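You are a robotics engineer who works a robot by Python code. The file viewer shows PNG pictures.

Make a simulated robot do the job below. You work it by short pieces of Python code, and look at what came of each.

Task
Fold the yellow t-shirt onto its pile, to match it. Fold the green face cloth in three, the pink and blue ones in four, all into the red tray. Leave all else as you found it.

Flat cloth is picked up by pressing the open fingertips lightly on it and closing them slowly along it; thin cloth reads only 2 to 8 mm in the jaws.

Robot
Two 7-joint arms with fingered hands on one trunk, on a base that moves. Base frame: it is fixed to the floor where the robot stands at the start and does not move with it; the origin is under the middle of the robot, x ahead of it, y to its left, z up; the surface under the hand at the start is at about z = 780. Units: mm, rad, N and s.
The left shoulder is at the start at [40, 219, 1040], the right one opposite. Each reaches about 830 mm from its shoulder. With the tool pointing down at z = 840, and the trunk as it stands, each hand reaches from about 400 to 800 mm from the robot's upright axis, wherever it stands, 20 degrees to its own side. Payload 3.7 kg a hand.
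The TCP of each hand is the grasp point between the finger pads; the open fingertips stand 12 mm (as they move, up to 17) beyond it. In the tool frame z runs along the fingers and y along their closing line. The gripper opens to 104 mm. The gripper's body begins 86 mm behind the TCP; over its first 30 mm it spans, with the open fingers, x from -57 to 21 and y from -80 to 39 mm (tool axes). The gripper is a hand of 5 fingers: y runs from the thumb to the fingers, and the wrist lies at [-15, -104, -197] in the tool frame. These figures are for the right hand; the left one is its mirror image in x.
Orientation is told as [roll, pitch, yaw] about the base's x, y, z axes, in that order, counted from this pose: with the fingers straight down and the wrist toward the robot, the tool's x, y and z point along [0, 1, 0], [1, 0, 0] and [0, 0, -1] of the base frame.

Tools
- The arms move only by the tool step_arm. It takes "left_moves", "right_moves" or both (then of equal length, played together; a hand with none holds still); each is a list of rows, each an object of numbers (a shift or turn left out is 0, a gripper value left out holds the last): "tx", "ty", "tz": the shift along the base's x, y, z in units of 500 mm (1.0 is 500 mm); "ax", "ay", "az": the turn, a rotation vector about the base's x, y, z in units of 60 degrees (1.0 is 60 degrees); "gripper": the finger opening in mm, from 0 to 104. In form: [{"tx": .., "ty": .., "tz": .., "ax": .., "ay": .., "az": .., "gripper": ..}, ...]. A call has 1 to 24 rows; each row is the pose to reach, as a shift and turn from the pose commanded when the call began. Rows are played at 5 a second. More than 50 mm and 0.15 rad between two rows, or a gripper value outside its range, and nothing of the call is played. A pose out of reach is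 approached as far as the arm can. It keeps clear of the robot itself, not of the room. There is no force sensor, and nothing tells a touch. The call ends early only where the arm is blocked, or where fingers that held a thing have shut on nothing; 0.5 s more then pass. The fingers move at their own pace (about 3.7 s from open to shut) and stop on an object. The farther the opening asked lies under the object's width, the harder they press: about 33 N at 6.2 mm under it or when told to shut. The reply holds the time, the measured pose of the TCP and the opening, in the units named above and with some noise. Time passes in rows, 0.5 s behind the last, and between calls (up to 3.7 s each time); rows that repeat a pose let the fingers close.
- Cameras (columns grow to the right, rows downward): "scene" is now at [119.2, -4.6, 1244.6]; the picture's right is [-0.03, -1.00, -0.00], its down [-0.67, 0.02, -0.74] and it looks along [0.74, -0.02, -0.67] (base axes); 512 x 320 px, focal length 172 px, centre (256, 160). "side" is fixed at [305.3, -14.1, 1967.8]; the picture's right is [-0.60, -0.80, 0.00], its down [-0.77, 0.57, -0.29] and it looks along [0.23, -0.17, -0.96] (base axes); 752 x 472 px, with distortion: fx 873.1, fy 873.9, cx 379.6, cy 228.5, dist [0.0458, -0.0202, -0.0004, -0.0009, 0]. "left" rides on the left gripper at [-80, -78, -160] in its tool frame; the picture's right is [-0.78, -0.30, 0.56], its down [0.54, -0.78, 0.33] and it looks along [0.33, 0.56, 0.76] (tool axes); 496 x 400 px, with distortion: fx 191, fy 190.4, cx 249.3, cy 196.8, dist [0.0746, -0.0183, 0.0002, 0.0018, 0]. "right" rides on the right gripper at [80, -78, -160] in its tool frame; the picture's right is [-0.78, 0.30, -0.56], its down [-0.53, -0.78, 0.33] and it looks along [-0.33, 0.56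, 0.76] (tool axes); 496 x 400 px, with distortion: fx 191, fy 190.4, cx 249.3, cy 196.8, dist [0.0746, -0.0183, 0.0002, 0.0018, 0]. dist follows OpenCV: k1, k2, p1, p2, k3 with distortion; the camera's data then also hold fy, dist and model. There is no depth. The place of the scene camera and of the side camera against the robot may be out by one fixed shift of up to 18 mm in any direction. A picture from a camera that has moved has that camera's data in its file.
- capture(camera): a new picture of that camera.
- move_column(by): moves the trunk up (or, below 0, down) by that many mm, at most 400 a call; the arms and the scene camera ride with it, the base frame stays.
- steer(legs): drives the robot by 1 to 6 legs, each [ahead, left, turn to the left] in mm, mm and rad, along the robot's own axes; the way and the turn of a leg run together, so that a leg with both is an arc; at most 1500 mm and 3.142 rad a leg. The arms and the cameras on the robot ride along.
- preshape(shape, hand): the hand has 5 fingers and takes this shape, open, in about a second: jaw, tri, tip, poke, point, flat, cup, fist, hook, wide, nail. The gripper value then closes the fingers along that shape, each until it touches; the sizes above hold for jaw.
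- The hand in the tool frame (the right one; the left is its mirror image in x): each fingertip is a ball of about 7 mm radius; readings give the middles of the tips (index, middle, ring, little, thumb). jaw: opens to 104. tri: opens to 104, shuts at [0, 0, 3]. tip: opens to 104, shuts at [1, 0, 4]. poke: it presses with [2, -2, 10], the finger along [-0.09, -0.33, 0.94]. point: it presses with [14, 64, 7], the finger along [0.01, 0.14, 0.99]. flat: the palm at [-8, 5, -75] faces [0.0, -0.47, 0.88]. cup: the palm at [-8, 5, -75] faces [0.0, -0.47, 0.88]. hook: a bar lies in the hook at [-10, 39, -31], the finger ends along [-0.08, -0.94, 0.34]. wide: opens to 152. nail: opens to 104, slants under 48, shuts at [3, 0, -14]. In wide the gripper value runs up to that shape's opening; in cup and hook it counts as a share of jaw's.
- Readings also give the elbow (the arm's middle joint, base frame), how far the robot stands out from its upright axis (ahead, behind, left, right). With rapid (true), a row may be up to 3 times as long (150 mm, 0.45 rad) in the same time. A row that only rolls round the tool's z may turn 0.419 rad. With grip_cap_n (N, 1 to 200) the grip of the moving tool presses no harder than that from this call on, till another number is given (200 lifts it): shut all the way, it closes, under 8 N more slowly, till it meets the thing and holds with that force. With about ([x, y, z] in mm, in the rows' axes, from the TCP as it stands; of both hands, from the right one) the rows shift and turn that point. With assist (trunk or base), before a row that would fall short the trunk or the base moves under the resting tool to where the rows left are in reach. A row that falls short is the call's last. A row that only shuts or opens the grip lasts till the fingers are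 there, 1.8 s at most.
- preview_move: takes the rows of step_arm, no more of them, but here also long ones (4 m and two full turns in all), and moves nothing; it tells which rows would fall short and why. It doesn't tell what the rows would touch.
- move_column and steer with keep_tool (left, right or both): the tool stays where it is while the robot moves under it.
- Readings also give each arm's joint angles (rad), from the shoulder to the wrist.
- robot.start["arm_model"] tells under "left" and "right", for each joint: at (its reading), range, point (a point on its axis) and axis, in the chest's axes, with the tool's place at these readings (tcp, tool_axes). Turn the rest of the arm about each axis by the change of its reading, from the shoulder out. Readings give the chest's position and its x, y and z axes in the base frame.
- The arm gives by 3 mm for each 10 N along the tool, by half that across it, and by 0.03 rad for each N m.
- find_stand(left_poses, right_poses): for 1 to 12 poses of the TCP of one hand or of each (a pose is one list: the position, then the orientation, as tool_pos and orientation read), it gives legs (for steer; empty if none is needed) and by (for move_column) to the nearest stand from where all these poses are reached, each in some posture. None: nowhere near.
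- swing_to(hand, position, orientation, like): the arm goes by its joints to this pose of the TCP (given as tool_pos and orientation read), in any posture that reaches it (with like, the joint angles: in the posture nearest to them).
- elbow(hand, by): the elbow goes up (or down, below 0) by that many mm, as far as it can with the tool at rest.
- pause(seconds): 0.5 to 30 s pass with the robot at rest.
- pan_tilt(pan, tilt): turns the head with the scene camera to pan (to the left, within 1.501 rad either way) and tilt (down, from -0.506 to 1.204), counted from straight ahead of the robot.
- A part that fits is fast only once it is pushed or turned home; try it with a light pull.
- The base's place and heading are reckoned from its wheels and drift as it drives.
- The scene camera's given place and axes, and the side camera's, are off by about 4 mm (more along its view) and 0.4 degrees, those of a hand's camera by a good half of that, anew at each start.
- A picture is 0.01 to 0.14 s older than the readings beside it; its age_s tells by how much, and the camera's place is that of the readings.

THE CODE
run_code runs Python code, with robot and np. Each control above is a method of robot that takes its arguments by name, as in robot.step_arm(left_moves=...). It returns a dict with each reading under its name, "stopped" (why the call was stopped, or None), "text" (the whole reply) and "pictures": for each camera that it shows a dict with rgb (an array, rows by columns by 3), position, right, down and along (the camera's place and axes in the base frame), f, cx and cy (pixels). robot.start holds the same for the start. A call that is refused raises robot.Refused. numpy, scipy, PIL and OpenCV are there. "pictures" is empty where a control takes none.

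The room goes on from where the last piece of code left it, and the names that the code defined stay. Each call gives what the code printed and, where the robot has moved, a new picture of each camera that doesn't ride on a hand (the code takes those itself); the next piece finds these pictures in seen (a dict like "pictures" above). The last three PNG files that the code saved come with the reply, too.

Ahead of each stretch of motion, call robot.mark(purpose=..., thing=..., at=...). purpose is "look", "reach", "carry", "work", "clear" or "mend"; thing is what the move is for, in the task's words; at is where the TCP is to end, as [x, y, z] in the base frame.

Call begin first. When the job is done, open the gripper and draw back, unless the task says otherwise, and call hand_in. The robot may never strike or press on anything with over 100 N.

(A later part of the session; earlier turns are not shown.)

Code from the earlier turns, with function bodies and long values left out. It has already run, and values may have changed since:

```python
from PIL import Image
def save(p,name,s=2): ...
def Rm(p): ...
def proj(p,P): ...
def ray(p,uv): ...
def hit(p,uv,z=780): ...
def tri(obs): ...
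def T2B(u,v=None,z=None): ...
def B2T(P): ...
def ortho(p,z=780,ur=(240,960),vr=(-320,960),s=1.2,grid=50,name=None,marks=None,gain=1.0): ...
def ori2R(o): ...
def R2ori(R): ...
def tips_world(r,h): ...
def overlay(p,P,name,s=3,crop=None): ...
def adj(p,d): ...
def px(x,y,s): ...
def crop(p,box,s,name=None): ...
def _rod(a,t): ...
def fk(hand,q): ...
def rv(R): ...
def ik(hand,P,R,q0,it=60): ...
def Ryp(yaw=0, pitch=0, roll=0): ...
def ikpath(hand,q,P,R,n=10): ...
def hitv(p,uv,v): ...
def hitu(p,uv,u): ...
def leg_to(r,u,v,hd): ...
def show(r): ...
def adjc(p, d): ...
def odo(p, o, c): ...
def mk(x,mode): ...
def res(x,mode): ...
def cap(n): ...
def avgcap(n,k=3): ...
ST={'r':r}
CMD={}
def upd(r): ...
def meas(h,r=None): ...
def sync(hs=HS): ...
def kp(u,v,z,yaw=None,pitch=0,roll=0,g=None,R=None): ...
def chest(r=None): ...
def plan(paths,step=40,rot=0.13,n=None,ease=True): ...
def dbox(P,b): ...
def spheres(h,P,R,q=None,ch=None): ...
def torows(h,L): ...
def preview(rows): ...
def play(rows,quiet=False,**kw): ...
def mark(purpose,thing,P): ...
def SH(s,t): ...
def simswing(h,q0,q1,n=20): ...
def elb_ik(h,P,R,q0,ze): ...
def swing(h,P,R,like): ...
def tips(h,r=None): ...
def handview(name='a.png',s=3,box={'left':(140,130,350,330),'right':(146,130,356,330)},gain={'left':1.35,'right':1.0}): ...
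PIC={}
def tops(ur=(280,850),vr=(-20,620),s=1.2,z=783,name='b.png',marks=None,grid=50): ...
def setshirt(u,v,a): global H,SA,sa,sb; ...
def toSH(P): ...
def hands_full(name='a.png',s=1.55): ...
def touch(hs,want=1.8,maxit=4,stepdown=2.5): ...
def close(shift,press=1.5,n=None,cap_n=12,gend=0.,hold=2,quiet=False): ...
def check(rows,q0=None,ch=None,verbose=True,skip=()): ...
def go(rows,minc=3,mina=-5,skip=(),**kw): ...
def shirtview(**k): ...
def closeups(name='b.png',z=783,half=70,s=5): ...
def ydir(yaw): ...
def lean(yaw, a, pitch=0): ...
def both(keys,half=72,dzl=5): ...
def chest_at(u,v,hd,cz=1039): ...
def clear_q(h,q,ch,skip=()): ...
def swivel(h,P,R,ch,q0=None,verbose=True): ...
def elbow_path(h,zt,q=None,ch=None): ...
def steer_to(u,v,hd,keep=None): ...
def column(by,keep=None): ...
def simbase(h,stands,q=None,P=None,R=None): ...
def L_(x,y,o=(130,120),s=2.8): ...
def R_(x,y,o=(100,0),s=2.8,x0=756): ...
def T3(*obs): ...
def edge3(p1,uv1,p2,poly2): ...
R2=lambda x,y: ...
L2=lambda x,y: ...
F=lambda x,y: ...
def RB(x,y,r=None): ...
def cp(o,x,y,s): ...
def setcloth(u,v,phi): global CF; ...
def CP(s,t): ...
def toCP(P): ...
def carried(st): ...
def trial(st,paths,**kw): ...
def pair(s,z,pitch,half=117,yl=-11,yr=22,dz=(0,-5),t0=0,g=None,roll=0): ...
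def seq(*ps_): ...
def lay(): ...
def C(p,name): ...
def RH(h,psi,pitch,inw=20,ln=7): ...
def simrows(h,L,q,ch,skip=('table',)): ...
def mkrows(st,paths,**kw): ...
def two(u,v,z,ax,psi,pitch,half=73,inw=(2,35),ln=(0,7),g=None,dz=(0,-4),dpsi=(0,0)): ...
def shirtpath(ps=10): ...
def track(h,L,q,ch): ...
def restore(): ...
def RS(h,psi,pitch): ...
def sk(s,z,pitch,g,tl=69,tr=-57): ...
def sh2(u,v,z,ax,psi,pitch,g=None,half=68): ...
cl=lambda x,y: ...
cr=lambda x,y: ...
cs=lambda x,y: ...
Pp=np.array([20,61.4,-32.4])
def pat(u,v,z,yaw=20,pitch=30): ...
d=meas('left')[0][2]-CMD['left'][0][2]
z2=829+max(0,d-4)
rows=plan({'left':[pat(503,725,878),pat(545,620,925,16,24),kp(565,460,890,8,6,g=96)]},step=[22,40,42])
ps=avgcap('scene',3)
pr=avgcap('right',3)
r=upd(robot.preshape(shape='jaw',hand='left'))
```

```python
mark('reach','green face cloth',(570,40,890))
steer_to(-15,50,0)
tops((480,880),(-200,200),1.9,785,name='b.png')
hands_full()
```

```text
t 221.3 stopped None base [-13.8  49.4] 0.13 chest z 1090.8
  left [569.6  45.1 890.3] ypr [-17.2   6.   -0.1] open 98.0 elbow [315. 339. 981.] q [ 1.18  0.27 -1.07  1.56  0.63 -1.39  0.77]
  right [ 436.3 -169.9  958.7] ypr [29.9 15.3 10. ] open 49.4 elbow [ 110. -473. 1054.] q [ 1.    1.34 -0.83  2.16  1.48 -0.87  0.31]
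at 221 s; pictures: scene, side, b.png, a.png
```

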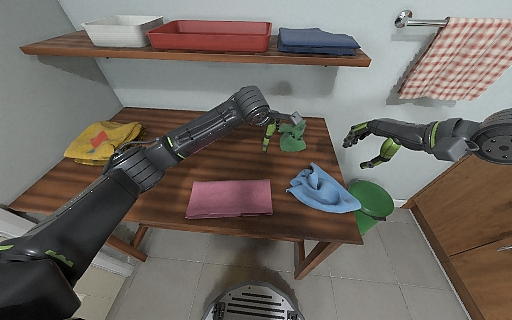

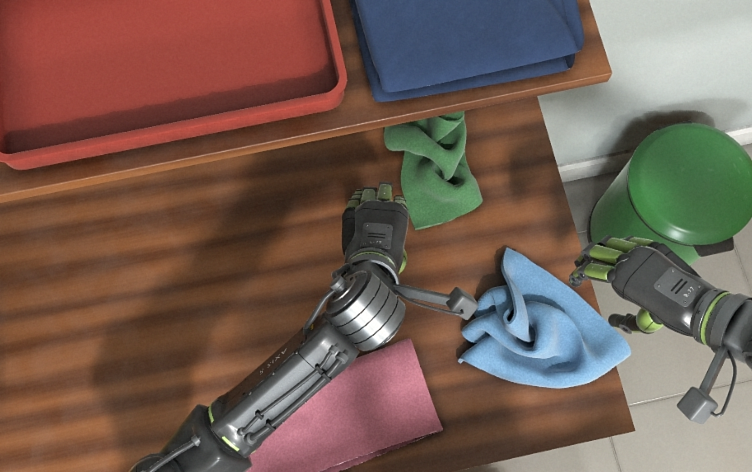

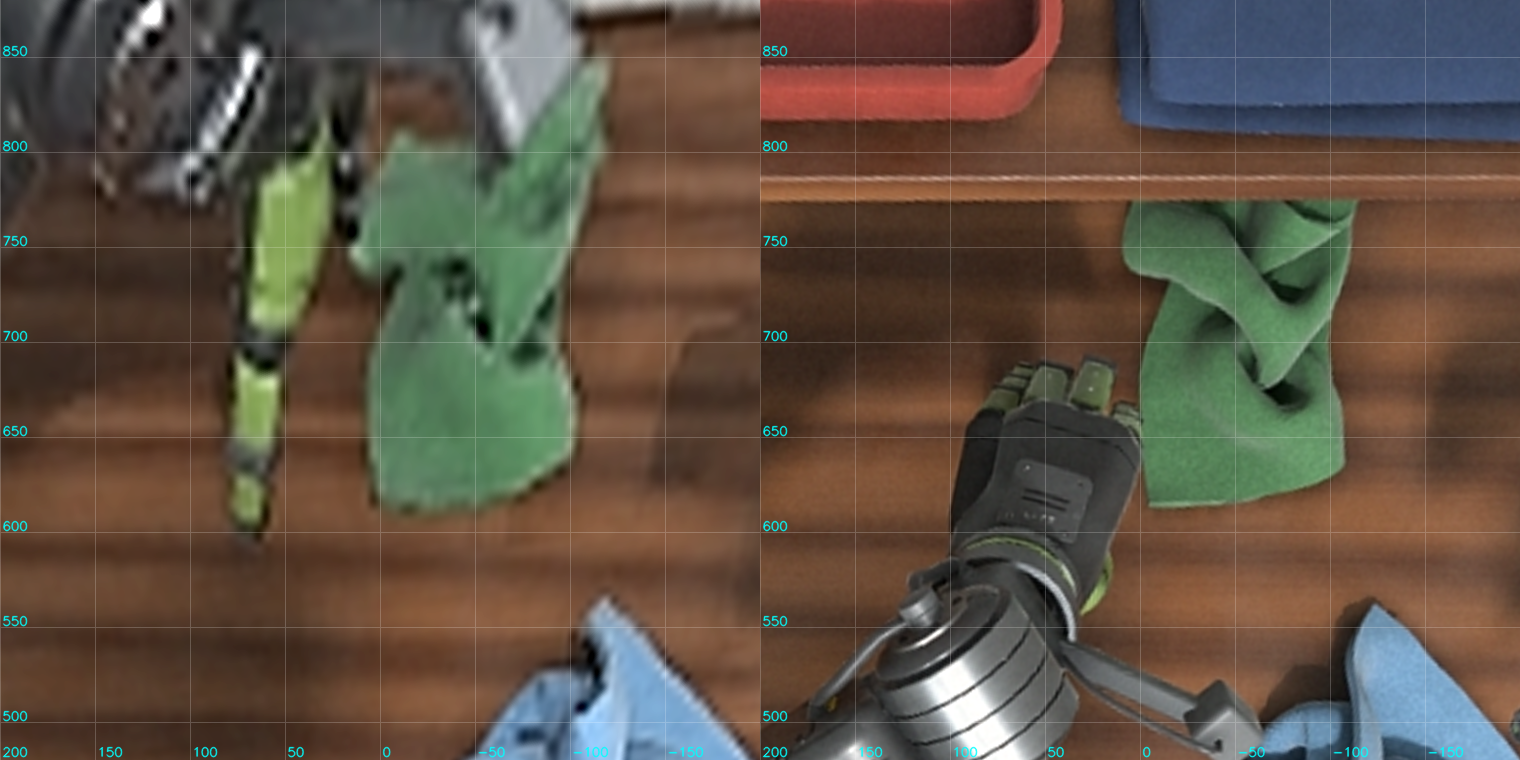

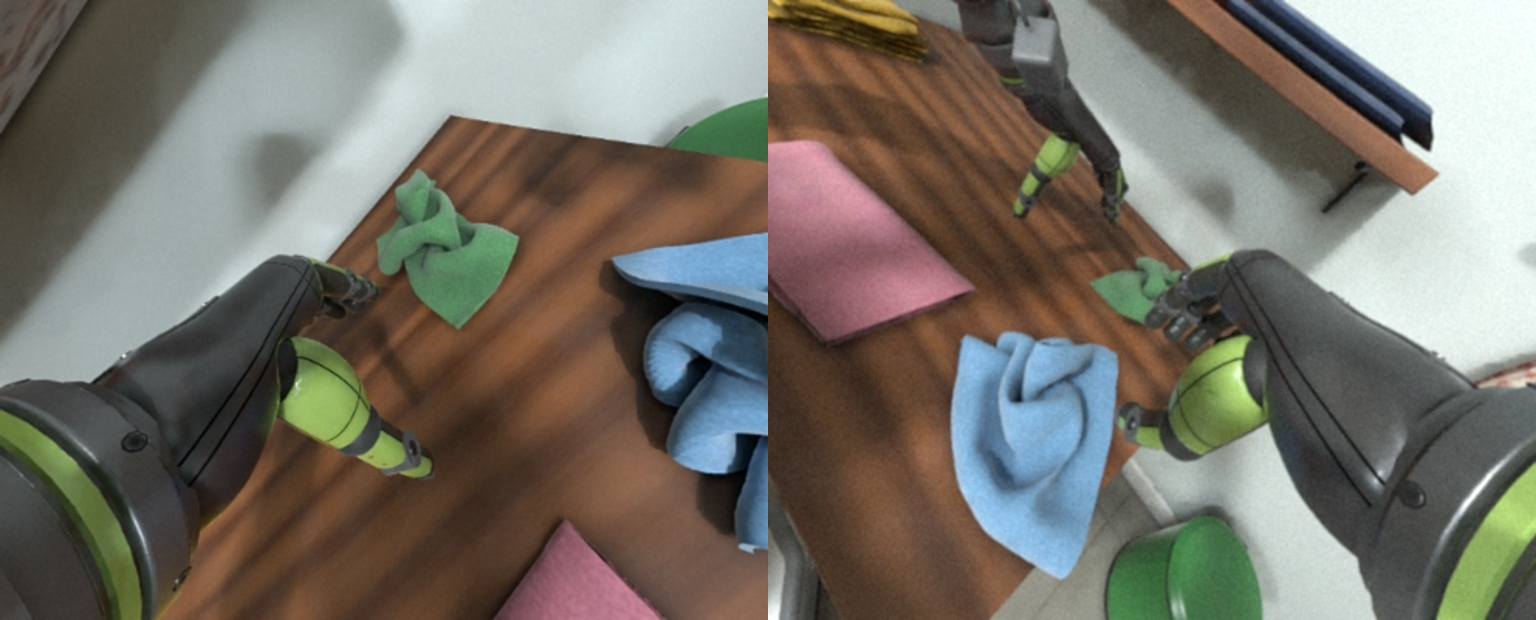

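```python
pl=avgcap('left',3); pr=avgcap('right',3); pd=PIC['side']; ps=PIC['scene']
crop(pl,(230,100,350,220),9,'a.png')
ortho(pl,784,(560,880),(-160,80),3.2,name='b.png',gain=1.2,grid=20)
print('A',T3((pl,px(459,329,1.55)),(pr,px(1091-768.8,286,1.55))),T3((pl,px(459,329,1.55)),(pd,cp((370,100),363,1037,8))))
print('A2',T3((pl,px(519,237,1.55)),(pd,cp((370,100),900,812,8))))
```

```text
A (array([618.4,   2.4, 774. ]), [3.2, 3.2]) (array([610. ,  -1.8, 795.1]), [2.5, 2.5])
A2 (array([ 632. , -102.3,  796.3]), [2.9, 2.9])
at 221 s; pictures: a.png, b.png
```

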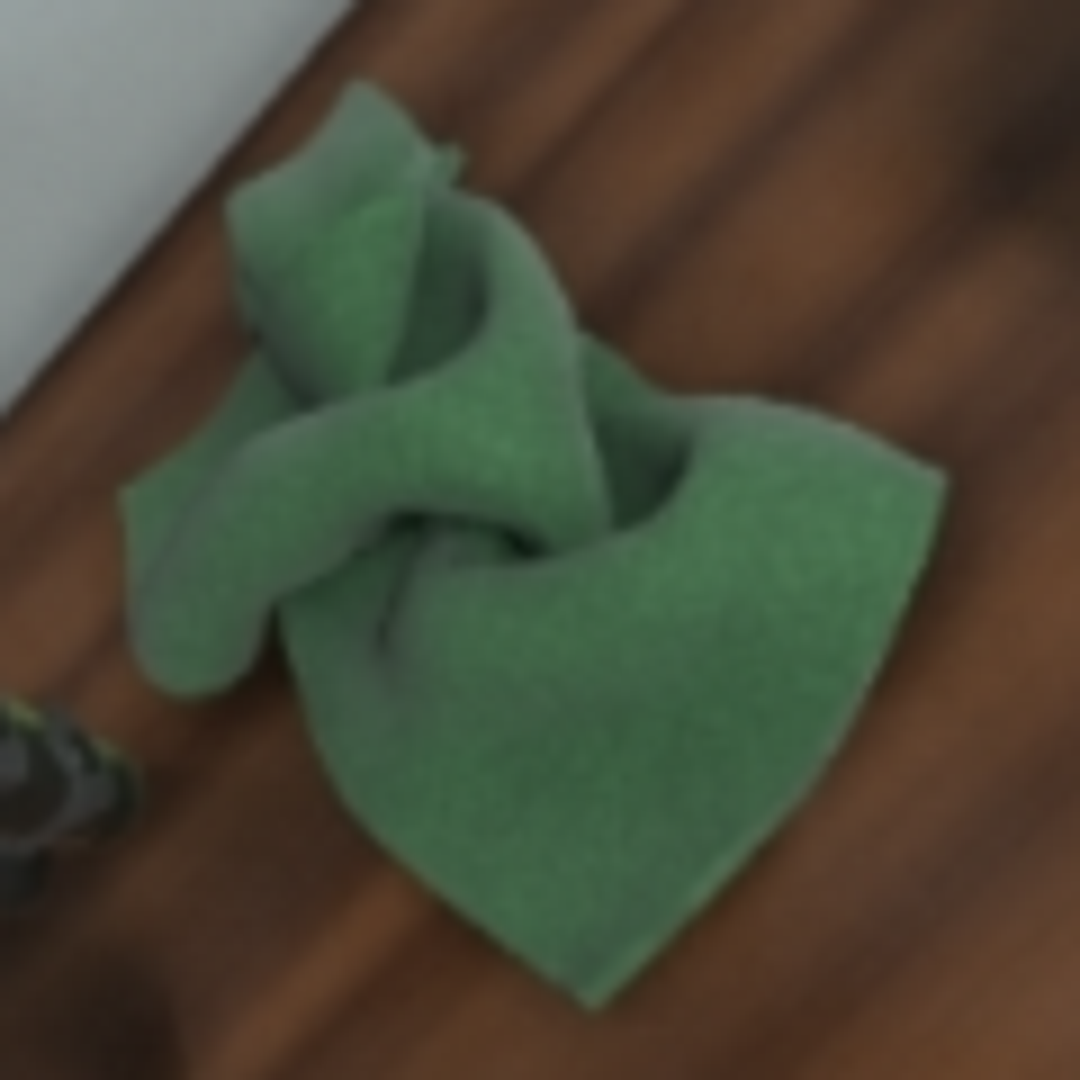

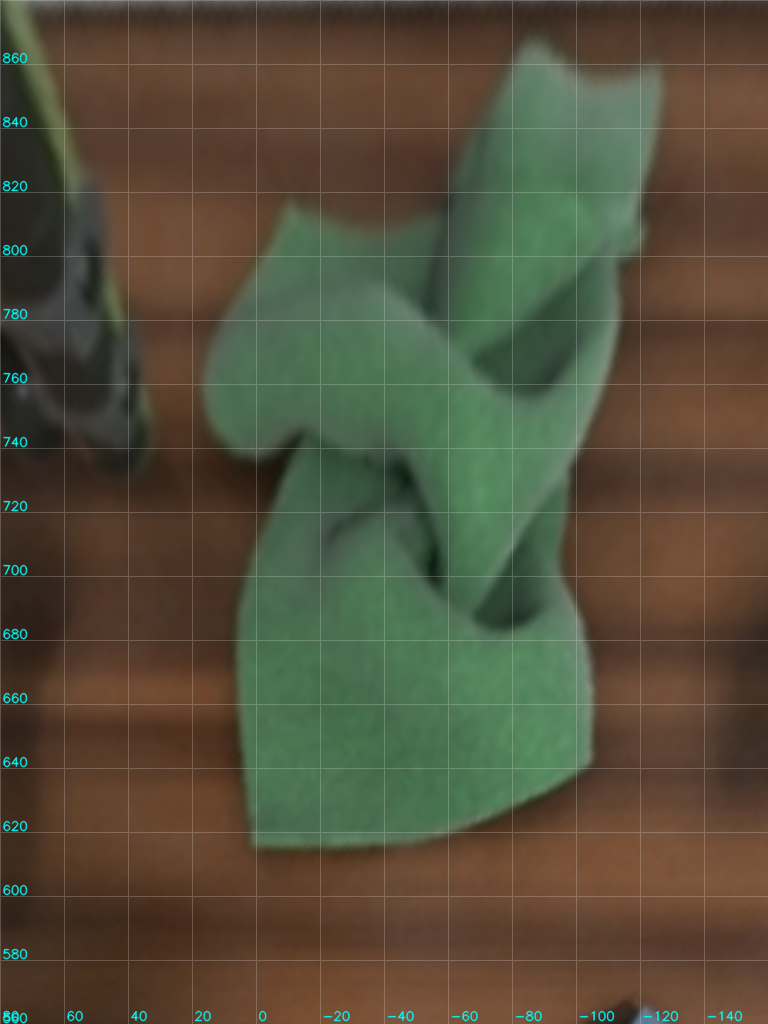

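```python
CMD['left']=(CMD['left'][0],CMD['left'][1],98.0)
rows=plan({'left':[kp(620,-8,835,-20,5,g=40),kp(627,-14,799,-20,4,g=28)]},step=[25,12])
mark('reach','green face cloth',(627,-14,798))
r=go(rows); touch(['left'])
closeups()
```

```text
left 14 rows; ik err 0.2 margin 0.4 j 2 q [ 1.15 -0.   -1.14  1.    0.6  -1.06  0.6 ] elbow [320. 253. 970.] {}
between arms 91 ('cam', 'knuckles', 8)
t 225.3 stopped None base [-13.8  49.4] 0.13 chest z 1090.9
  left [626.4 -13.8 799.6] ypr [-19.8   4.4  -0.2] open 19.4 elbow [318. 256. 967.] q [ 1.14  0.01 -1.12  1.02  0.58 -1.07  0.61]
  right [ 436.1 -170.2  958.9] ypr [29.9 15.3 10. ] open 49.4 elbow [ 110. -473. 1054.] q [ 1.    1.33 -0.83  2.16  1.48 -0.87  0.31]
  dev {'left': ([-0.6, 0.2, 0.6], [-0.4, -0.3, 0.2])}
touch {'left': (np.float64(3.0), [797.2, 797.8, 799.5, 812.3, 794.8])}
at 226 s; pictures: scene, side, b.png
```

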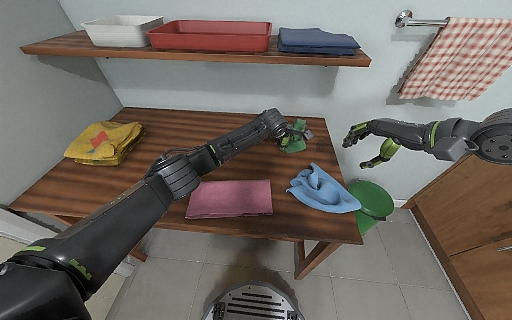

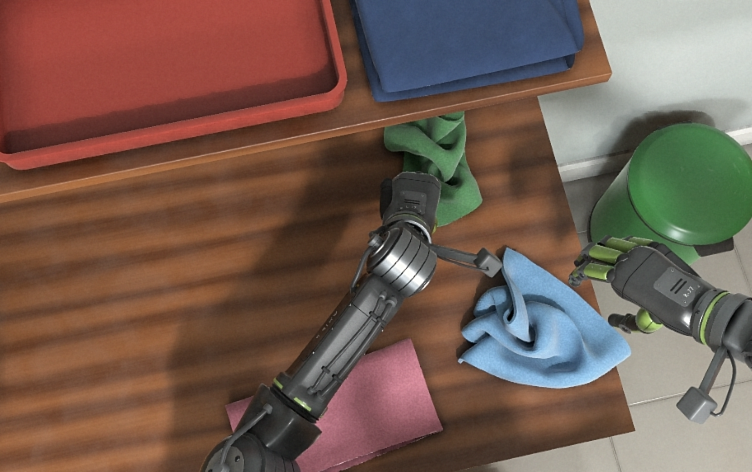

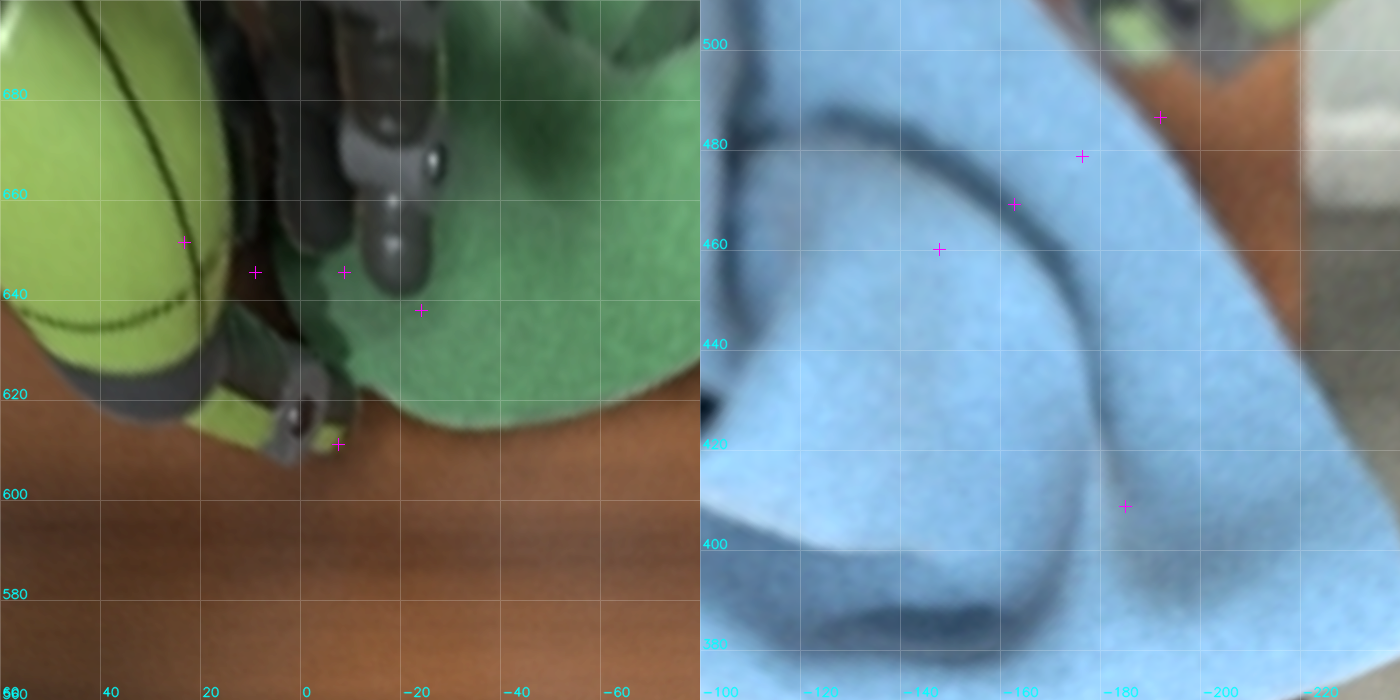

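```python
print(ST['r']['left_opening'],ST['r']['left_fingertips'])
crop(PIC['left'],(205,180,305,280),11,'a.png')
pr=avgcap('right',3); c_=proj(pr,T2B((625,-12,790)))[0]; crop(pr,(int(c_[0])-35,int(c_[1])-35,int(c_[0])+35,int(c_[1])+35),14,'b.png')
```

```text
18.6 [[-6.1, 14.0, 3.4], [11.0, 16.1, 2.9], [27.8, 10.1, 0.7], [43.1, 11.9, -12.1], [0.5, -16.8, 3.4]]
at 226 s; pictures: a.png, b.png
```

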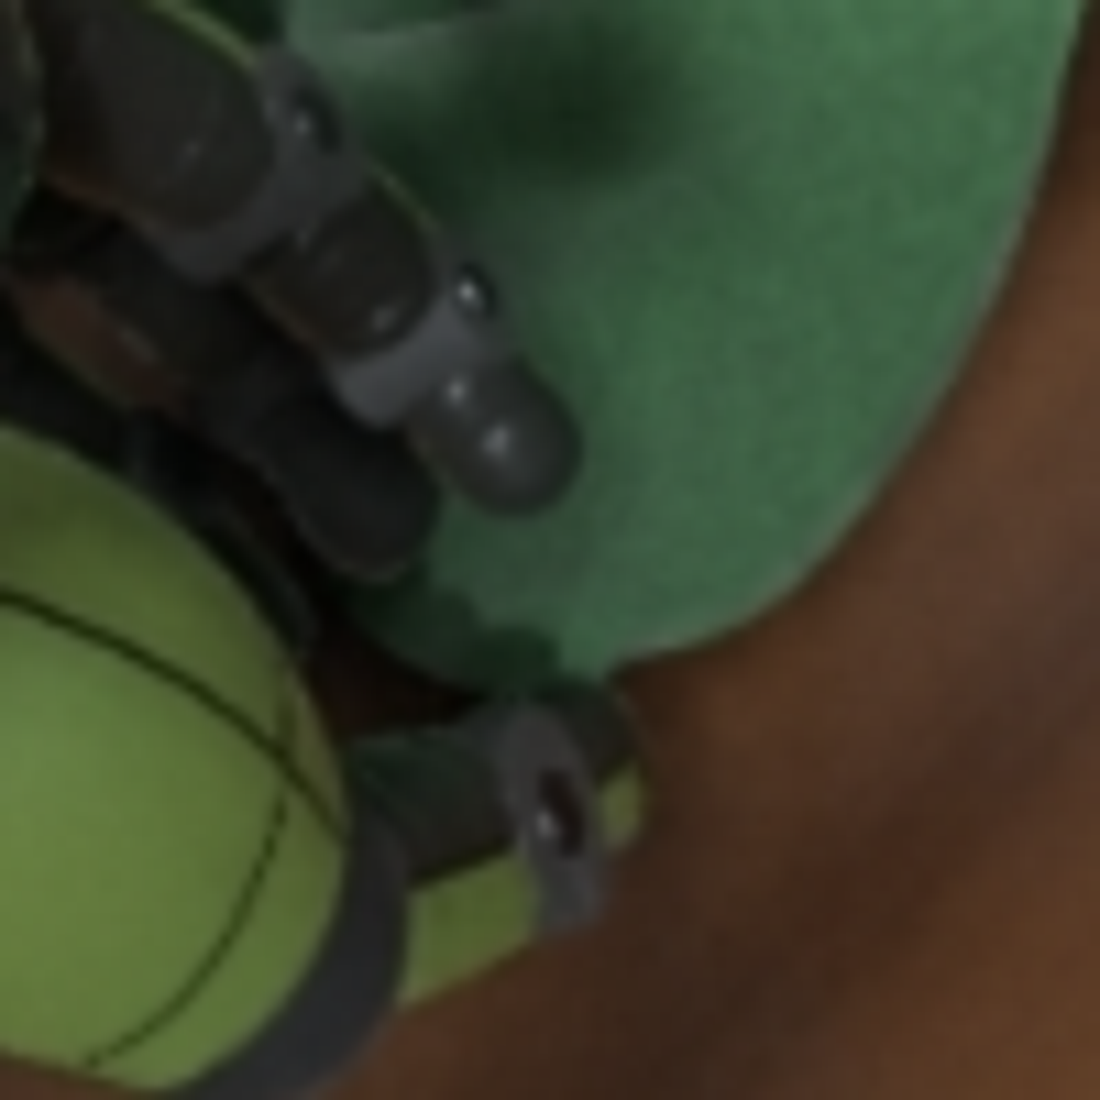

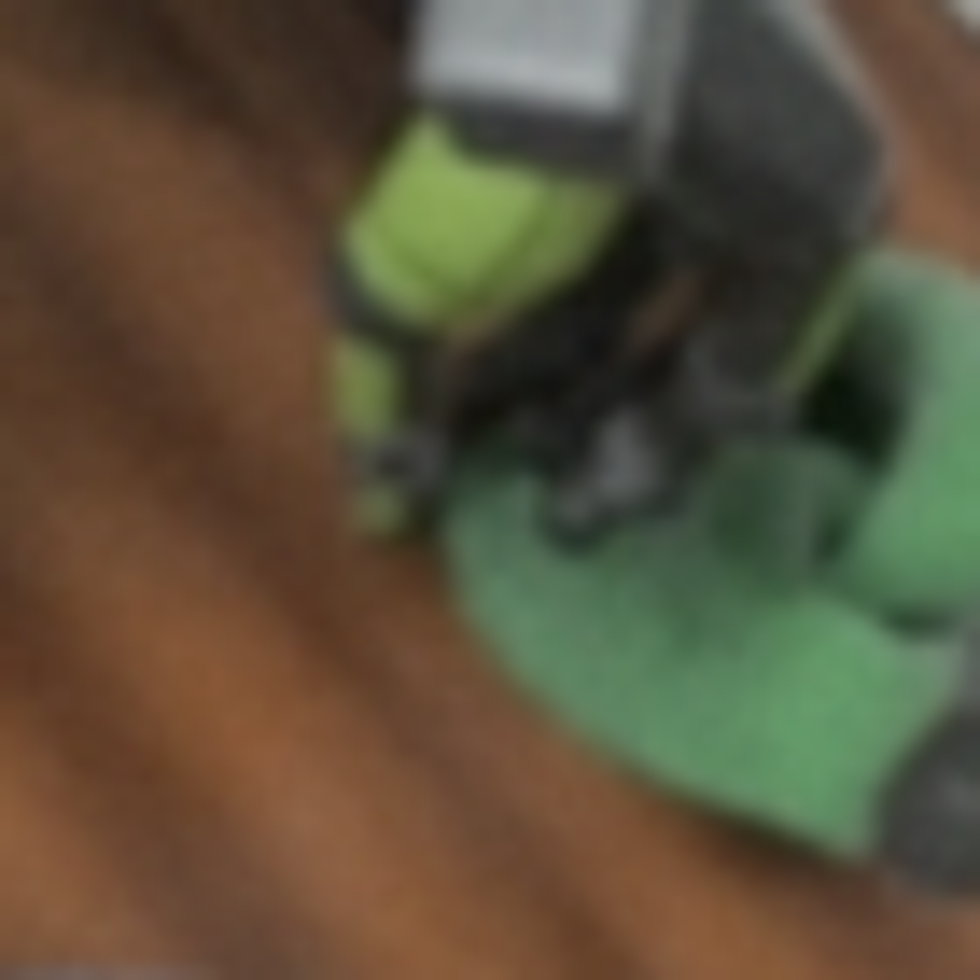

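```python
CMD['left']=(CMD['left'][0],CMD['left'][1],19.0)
r=close({'left':4},press=2.0,n=5)
pl=avgcap('left',2); crop(pl,(205,180,305,280),10,'a.png')
```

```text
t 227.8 stopped None base [-13.8  49.4] 0.13 chest z 1090.5
  left [630.  -14.8 799.3] ypr [-19.8   4.4  -0.2] open 6.8 elbow [318. 252. 968.] q [ 1.14 -0.   -1.12  0.99  0.59 -1.05  0.6 ]
  right [ 436.  -170.   958.9] ypr [29.9 15.3 10. ] open 49.4 elbow [ 110. -473. 1054.] q [ 1.    1.33 -0.83  2.15  1.48 -0.87  0.31]
  dev {'left': ([-0.8, 0.6, 1.8], [-0.4, -0.3, 0.2])}
left opening 6.8 [[-5.7, 8.7, 4.0], [10.6, 8.1, 1.6], [28.1, 5.0, 0.1], [41.7, 6.1, -12.6], [-1.1, -6.6, 3.0]]
at 228 s; pictures: scene, side, a.png
```

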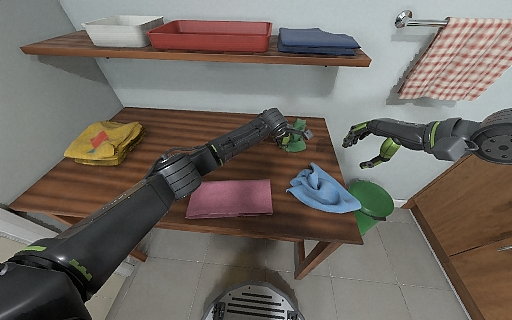

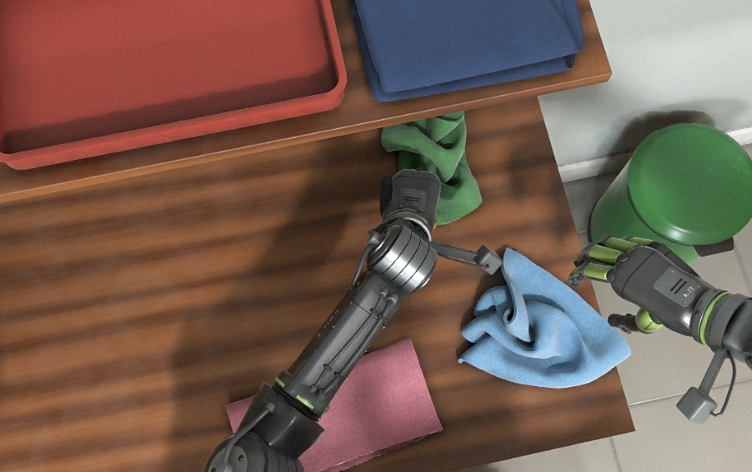

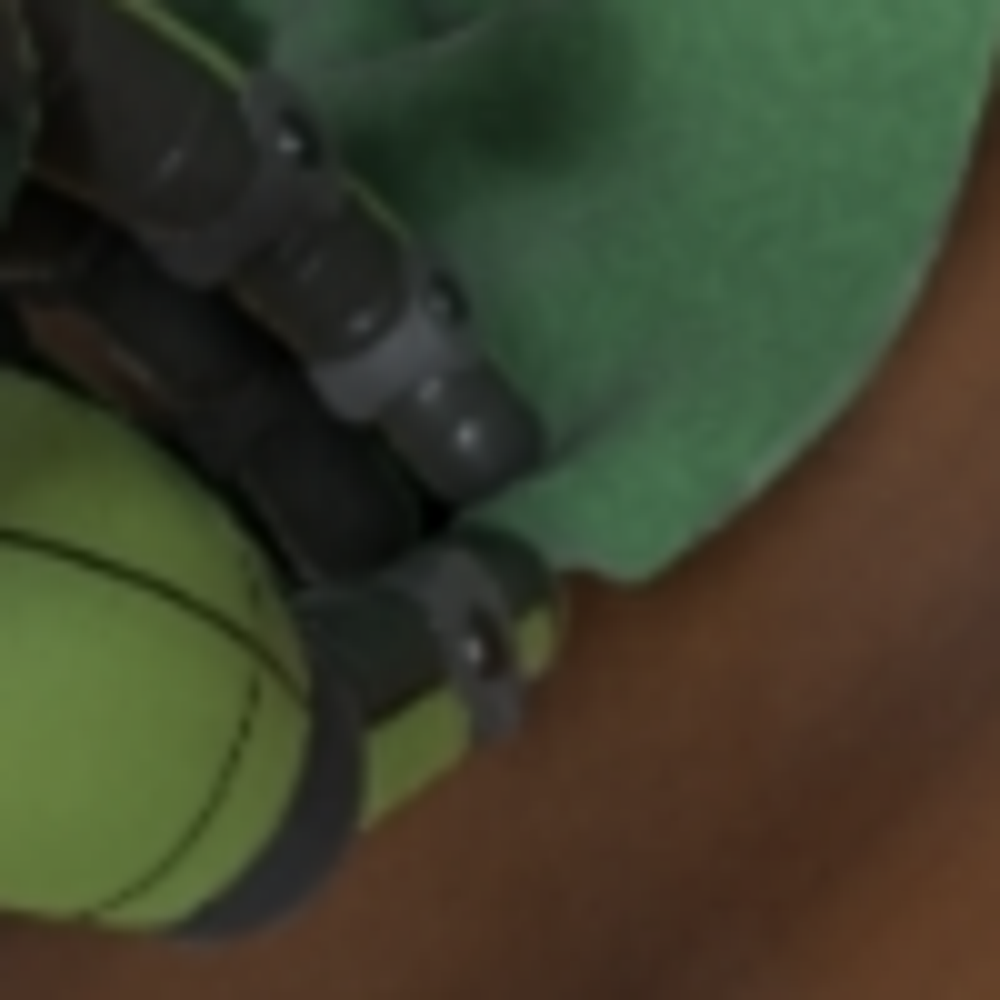

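```python
rows=plan({'left':[kp(622,-8,840,-20,8),kp(580,30,960,-20,22),kp(535,90,1150,-22,40)]},step=[12,28,34])
mark('carry','green face cloth',(535,90,1150))
r=go(rows)
ps=avgcap('scene',2); crop(ps,(200,40,340,190),7,'b.png')
hands_full()
```

```text
left 15 rows; ik err 0.0 margin 0.4 j 2 q [ 1.37  0.48 -0.8   2.    0.6  -1.38  0.78] elbow [ 311.  403. 1046.] {}
between arms 91 ('cam', 'knuckles', 3)
t 231.4 stopped None base [-13.8  49.4] 0.13 chest z 1090.6
  left [ 534.8   90.5 1150.1] ypr [-21.8  39.9  -0. ] open 3.0 elbow [ 309.  406. 1048.] q [ 1.37  0.48 -0.8   2.    0.6  -1.38  0.79]
  right [ 436.4 -170.2  958.6] ypr [29.9 15.3 10. ] open 49.4 elbow [ 110. -473. 1055.] q [ 1.    1.34 -0.83  2.15  1.48 -0.87  0.31]
  dev {'left': ([-0.2, 0.5, 0.1], [0.0, 0.1, 0.2])}
at 232 s; pictures: scene, side, b.png, a.png
```

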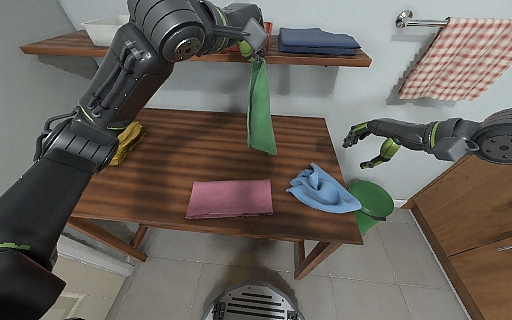

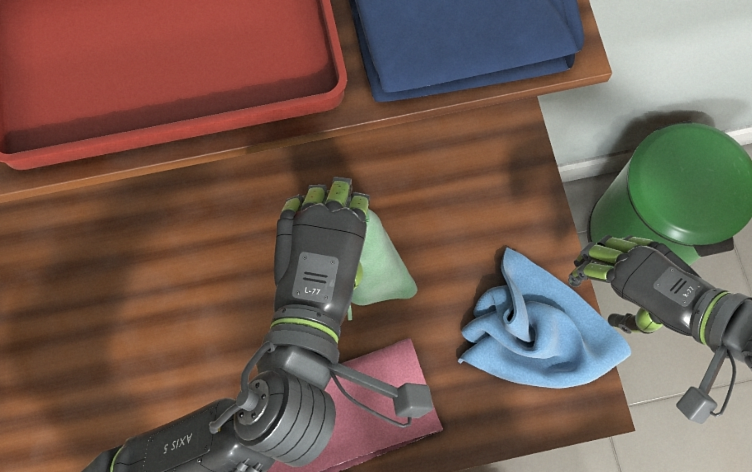

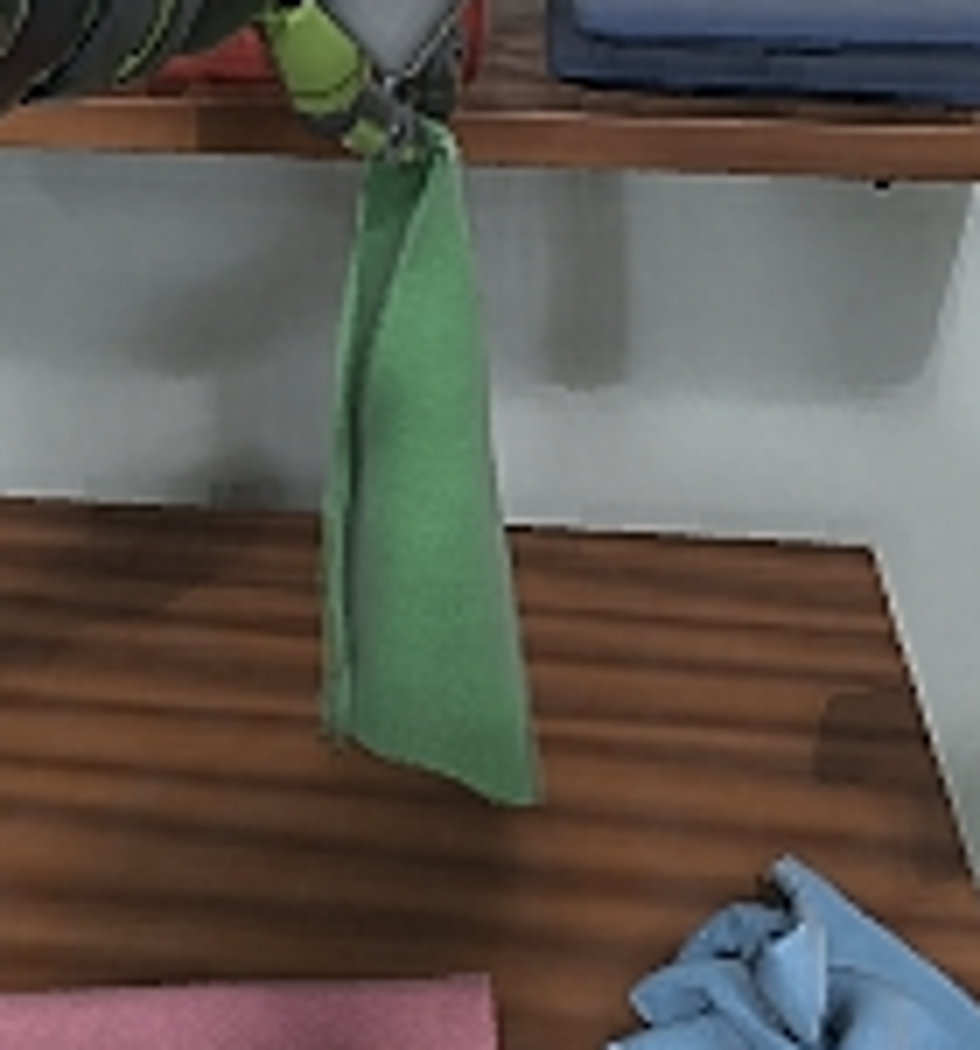

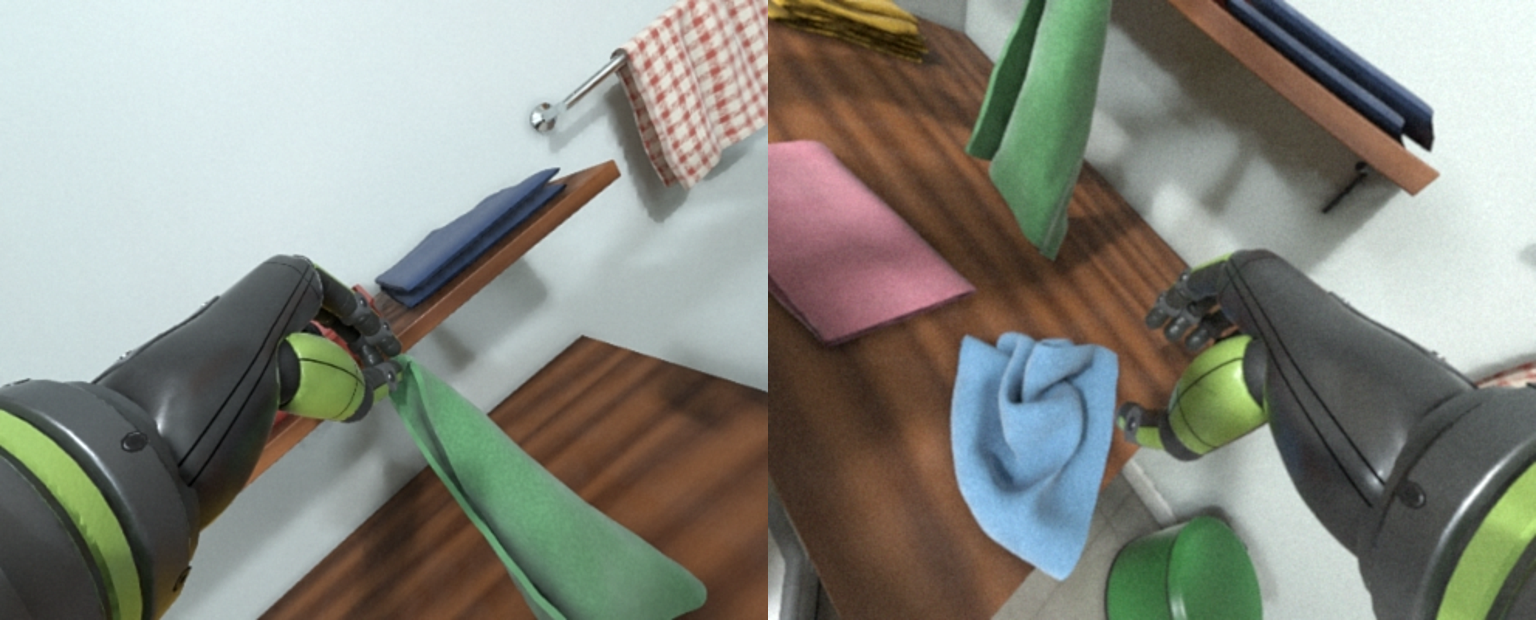

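```python
pr=cap('right'); ps=cap('scene'); pd=cap('side'); pl=cap('left')
pr2=cap('right')
crop(pr,(110,0,240,180),6,'a.png'); crop(ps,(235,50,295,165),9,'b.png')
crop(pd,(330,200,430,330),8,'c.png')
print(np.abs(pr['rgb'][0:180,110:240].astype(int)-pr2['rgb'][0:180,110:240]).max(2).__gt__(30).sum())
```

```text
791
at 237 s; pictures: a.png, b.png, c.png
```

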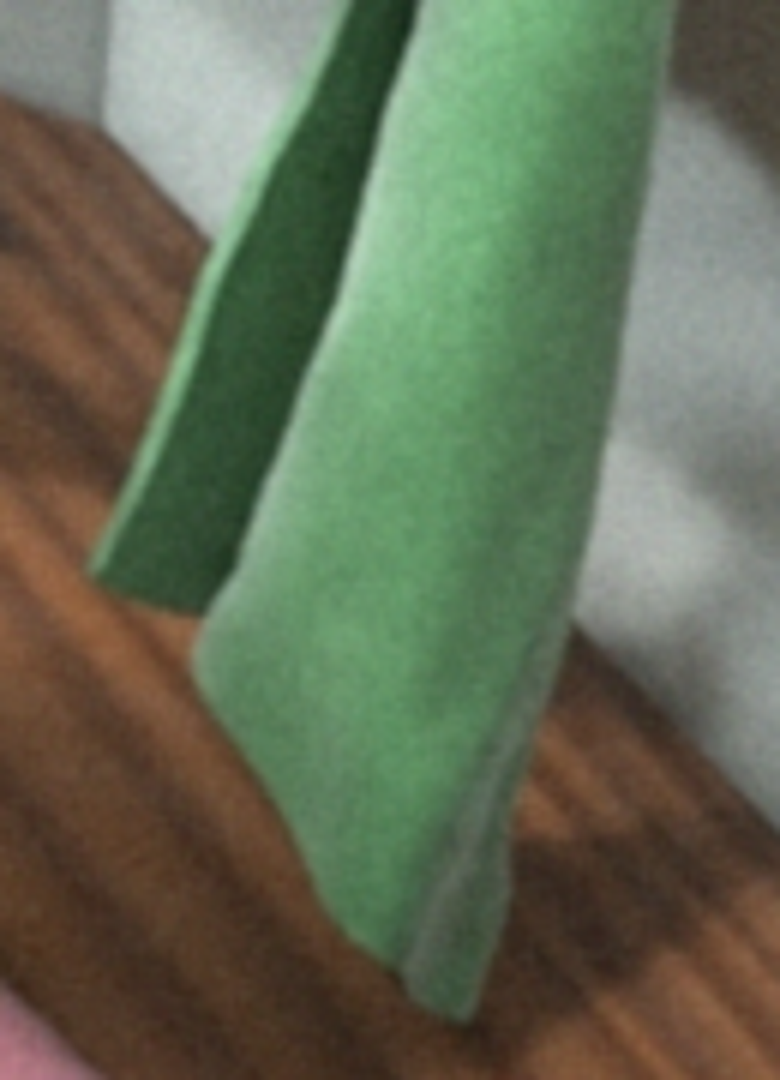

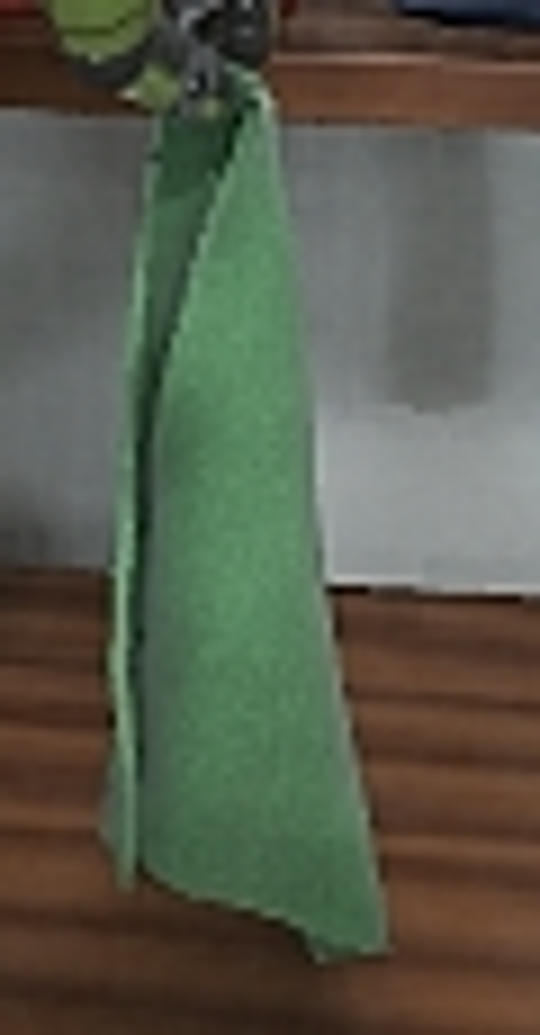

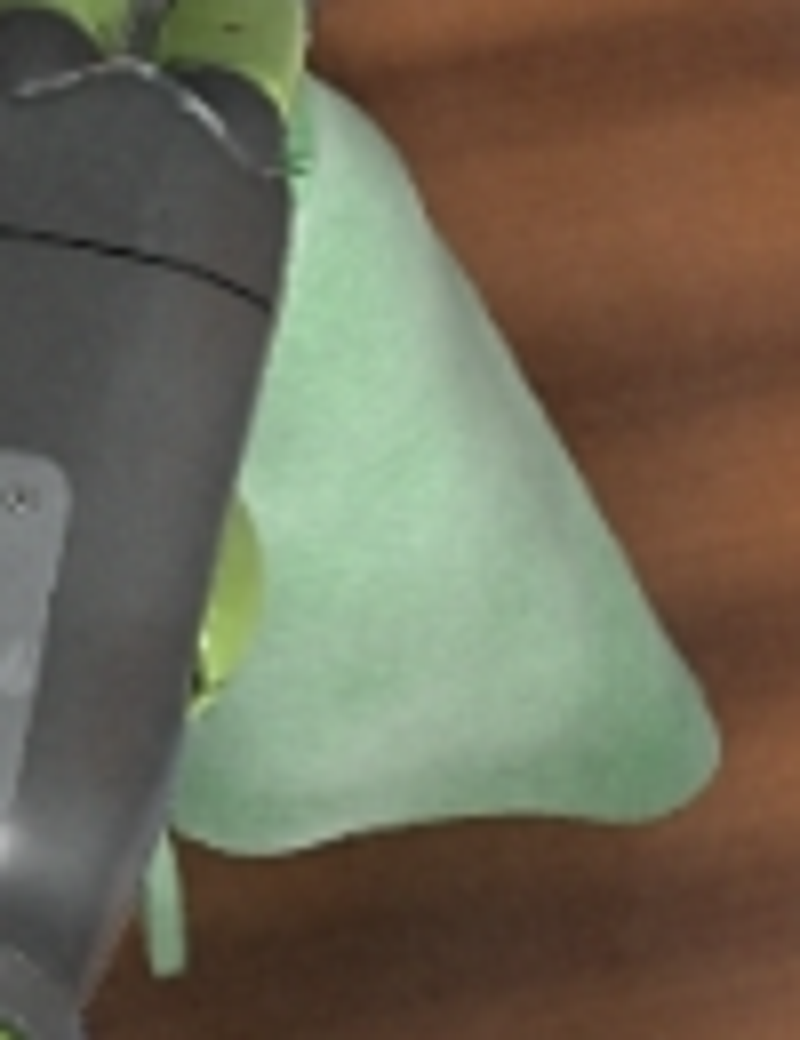

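```python
def greenmask(p):
    a=p['rgb'].astype(float); return (a[...,1]>a[...,0]*1.18)&(a[...,1]>a[...,2]*1.12)&(a[...,1]>35)
import scipy.ndimage as ndi
def b1_right():
    p=cap('right'); m=ndi.binary_opening(greenmask(p)[40:130,105:170],iterations=1); ys,xs=np.nonzero(m); k=np.argmin(xs-0.3*ys); return p,(xs[k]+105,ys[k]+40)
def b1_side():
    p=cap('side'); m=greenmask(p)[304:335,335:368]; ys,xs=np.nonzero(m); k=ys>=ys.max()-1; return p,(xs[k].mean()+335,ys.max()+304)
for i in range(8):
    a=b1_right(); b=b1_side(); print(a[1],np.round(b[1],1),T3(a,b))
```

```text
(np.int64(128), np.int64(93)) [335.3 333. ] (array([477.7, 127.3, 912.6]), [7.2, 7.2])
(np.int64(128), np.int64(93)) [335.5 334. ] (array([476.9, 127. , 912.8]), [7.7, 7.7])
(np.int64(128), np.int64(93)) [336. 334.] (array([476.6, 126.5, 913.2]), [7.7, 7.7])
(np.int64(128), np.int64(93)) [336. 334.] (array([476.6, 126.5, 913.2]), [7.7, 7.7])
Traceback (most recent call last):
  File "code132", line 9, in <module>
    a=b1_right(); b=b1_side(); print(a[1],np.round(b[1],1),T3(a,b))
                    ~~~~~~~^^
  File "code132", line 7, in b1_side
    p=cap('side'); m=greenmask(p)[304:335,335:368]; ys,xs=np.nonzero(m); k=ys>=ys.max()-1; return p,(xs[k].mean()+335,ys.max()+304)
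                                                                               ~~~~~~^^
ValueError: zero-size array to reduction operation maximum which has no identity
at 238 s; pictures: none, as the robot has not moved
```

```python
pr=avgcap('right',2); ps=avgcap('scene',2); pd=avgcap('side',2)
a=np.array(Image.fromarray(pr['rgb'][0:180,110:240]).resize((130*5,180*5),Image.BICUBIC))
b=np.array(Image.fromarray(ps['rgb'][65:165,235:295]).resize((60*9,100*9),Image.BICUBIC))
c=np.array(Image.fromarray(pd['rgb'][240:340,335:420]).resize((85*9,100*9),Image.BICUBIC))
Image.fromarray(np.hstack([a,b,c])).save('a.png')
```

```text
at 238 s; pictures: a.png
```

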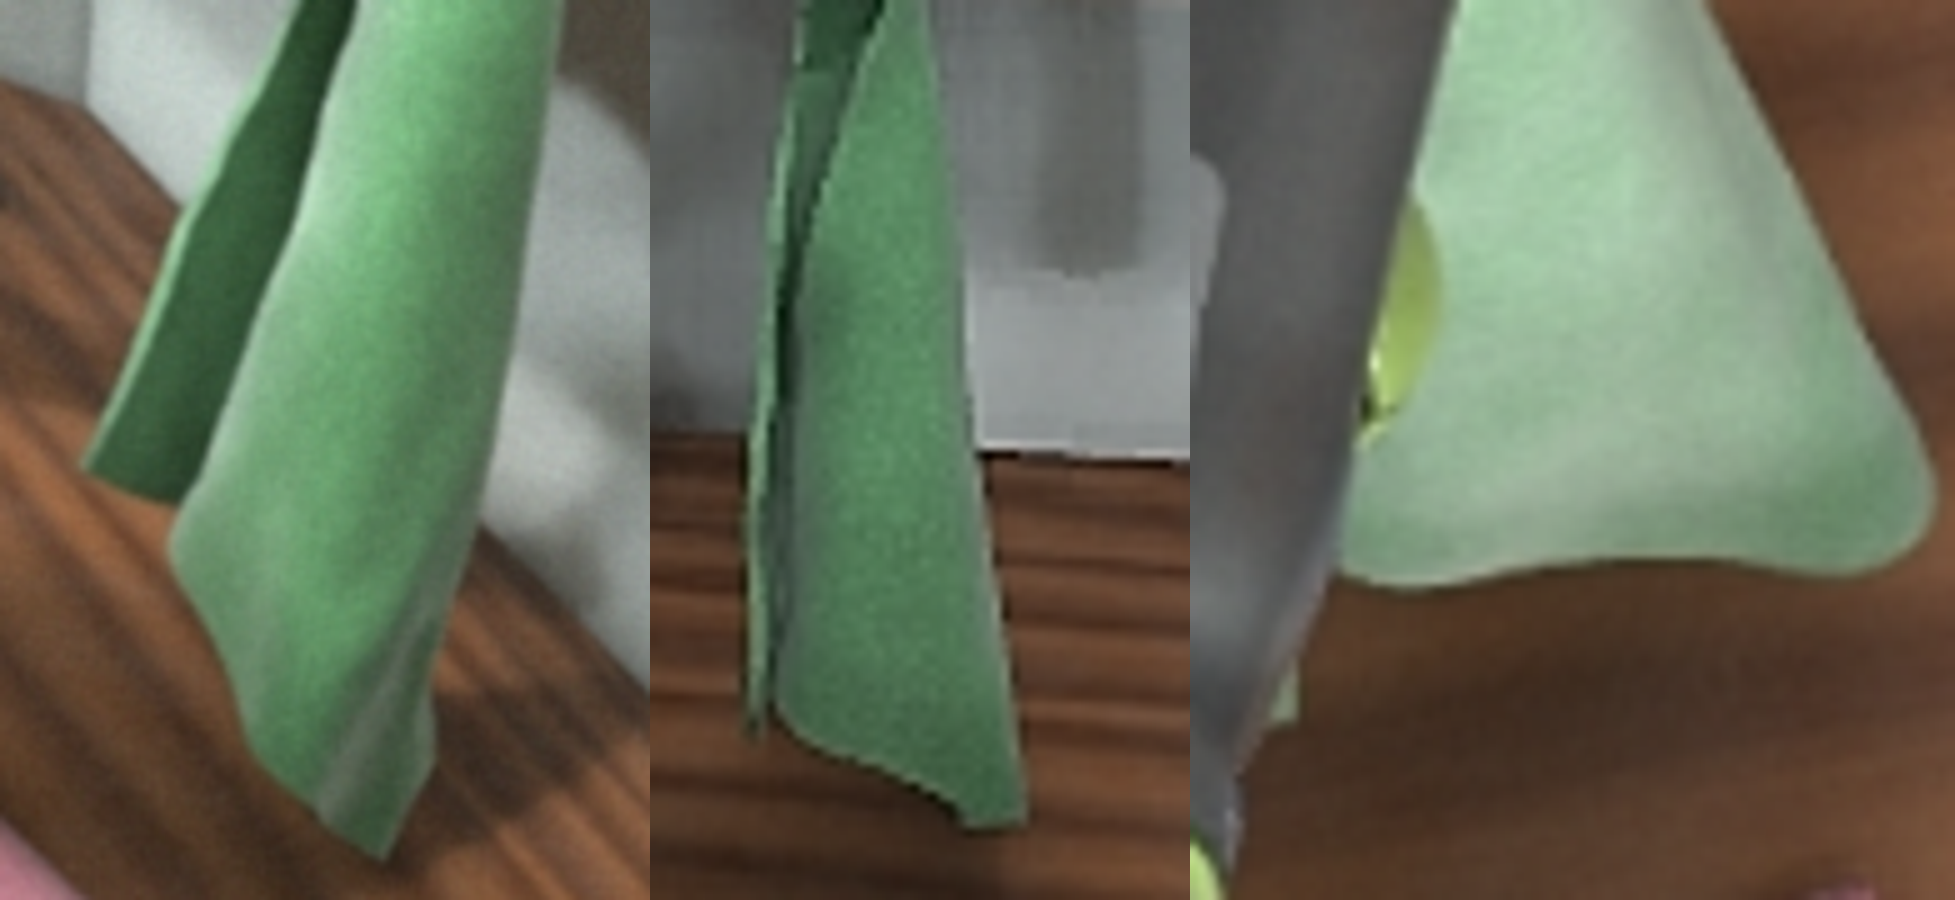

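```python
ca=lambda x,y: cp((110,0),x,y,5); cb=lambda x,y: cp((235,65),x-650,y,9); cc=lambda x,y: cp((335,240),x-1190,y,9)
print('B1',T3((pr,ca(80,466)),(ps,cb(756,742)),(pd,cc(1283,722))), T3((pr,ca(80,466)),(ps,cb(756,742)))) 
print('bulge',T3((pr,ca(168,548)),(ps,cb(800,735)),(pd,cc(1405,588))))
print('bottom',T3((pr,ca(385,860)),(ps,cb(985,828))))
print('right lobe',T3((pr,ca(325,815)),(ps,cb(1025,822)),(pd,cc(1900,560))))
def RA(z,y):
    z=np.array(z,float); z/=np.linalg.norm(z); y=np.array(y,float); y-=z*(y@z); y/=np.linalg.norm(y); return np.column_stack([np.cross(y,z),y,z])
print(Ryp(0,0,0).round(2))
```

```text
B1 (array([480.4, 118.2, 916.6]), [2.8, 1.3, 3.9]) (array([477.7, 118.8, 917.3]), [0.4, 0.4])
bulge (array([498.3, 101.6, 903.3]), [2.2, 5.0, 6.0])
bottom (array([567.5,  36.6, 796.4]), [2.4, 2.4])
right lobe (array([505.3,  22.6, 858.5]), [6.2, 2.7, 6.7])
[[ 0.  1.  0.]
 [ 1.  0.  0.]
 [ 0.  0. -1.]]
at 238 s; pictures: none, as the robot has not moved
```

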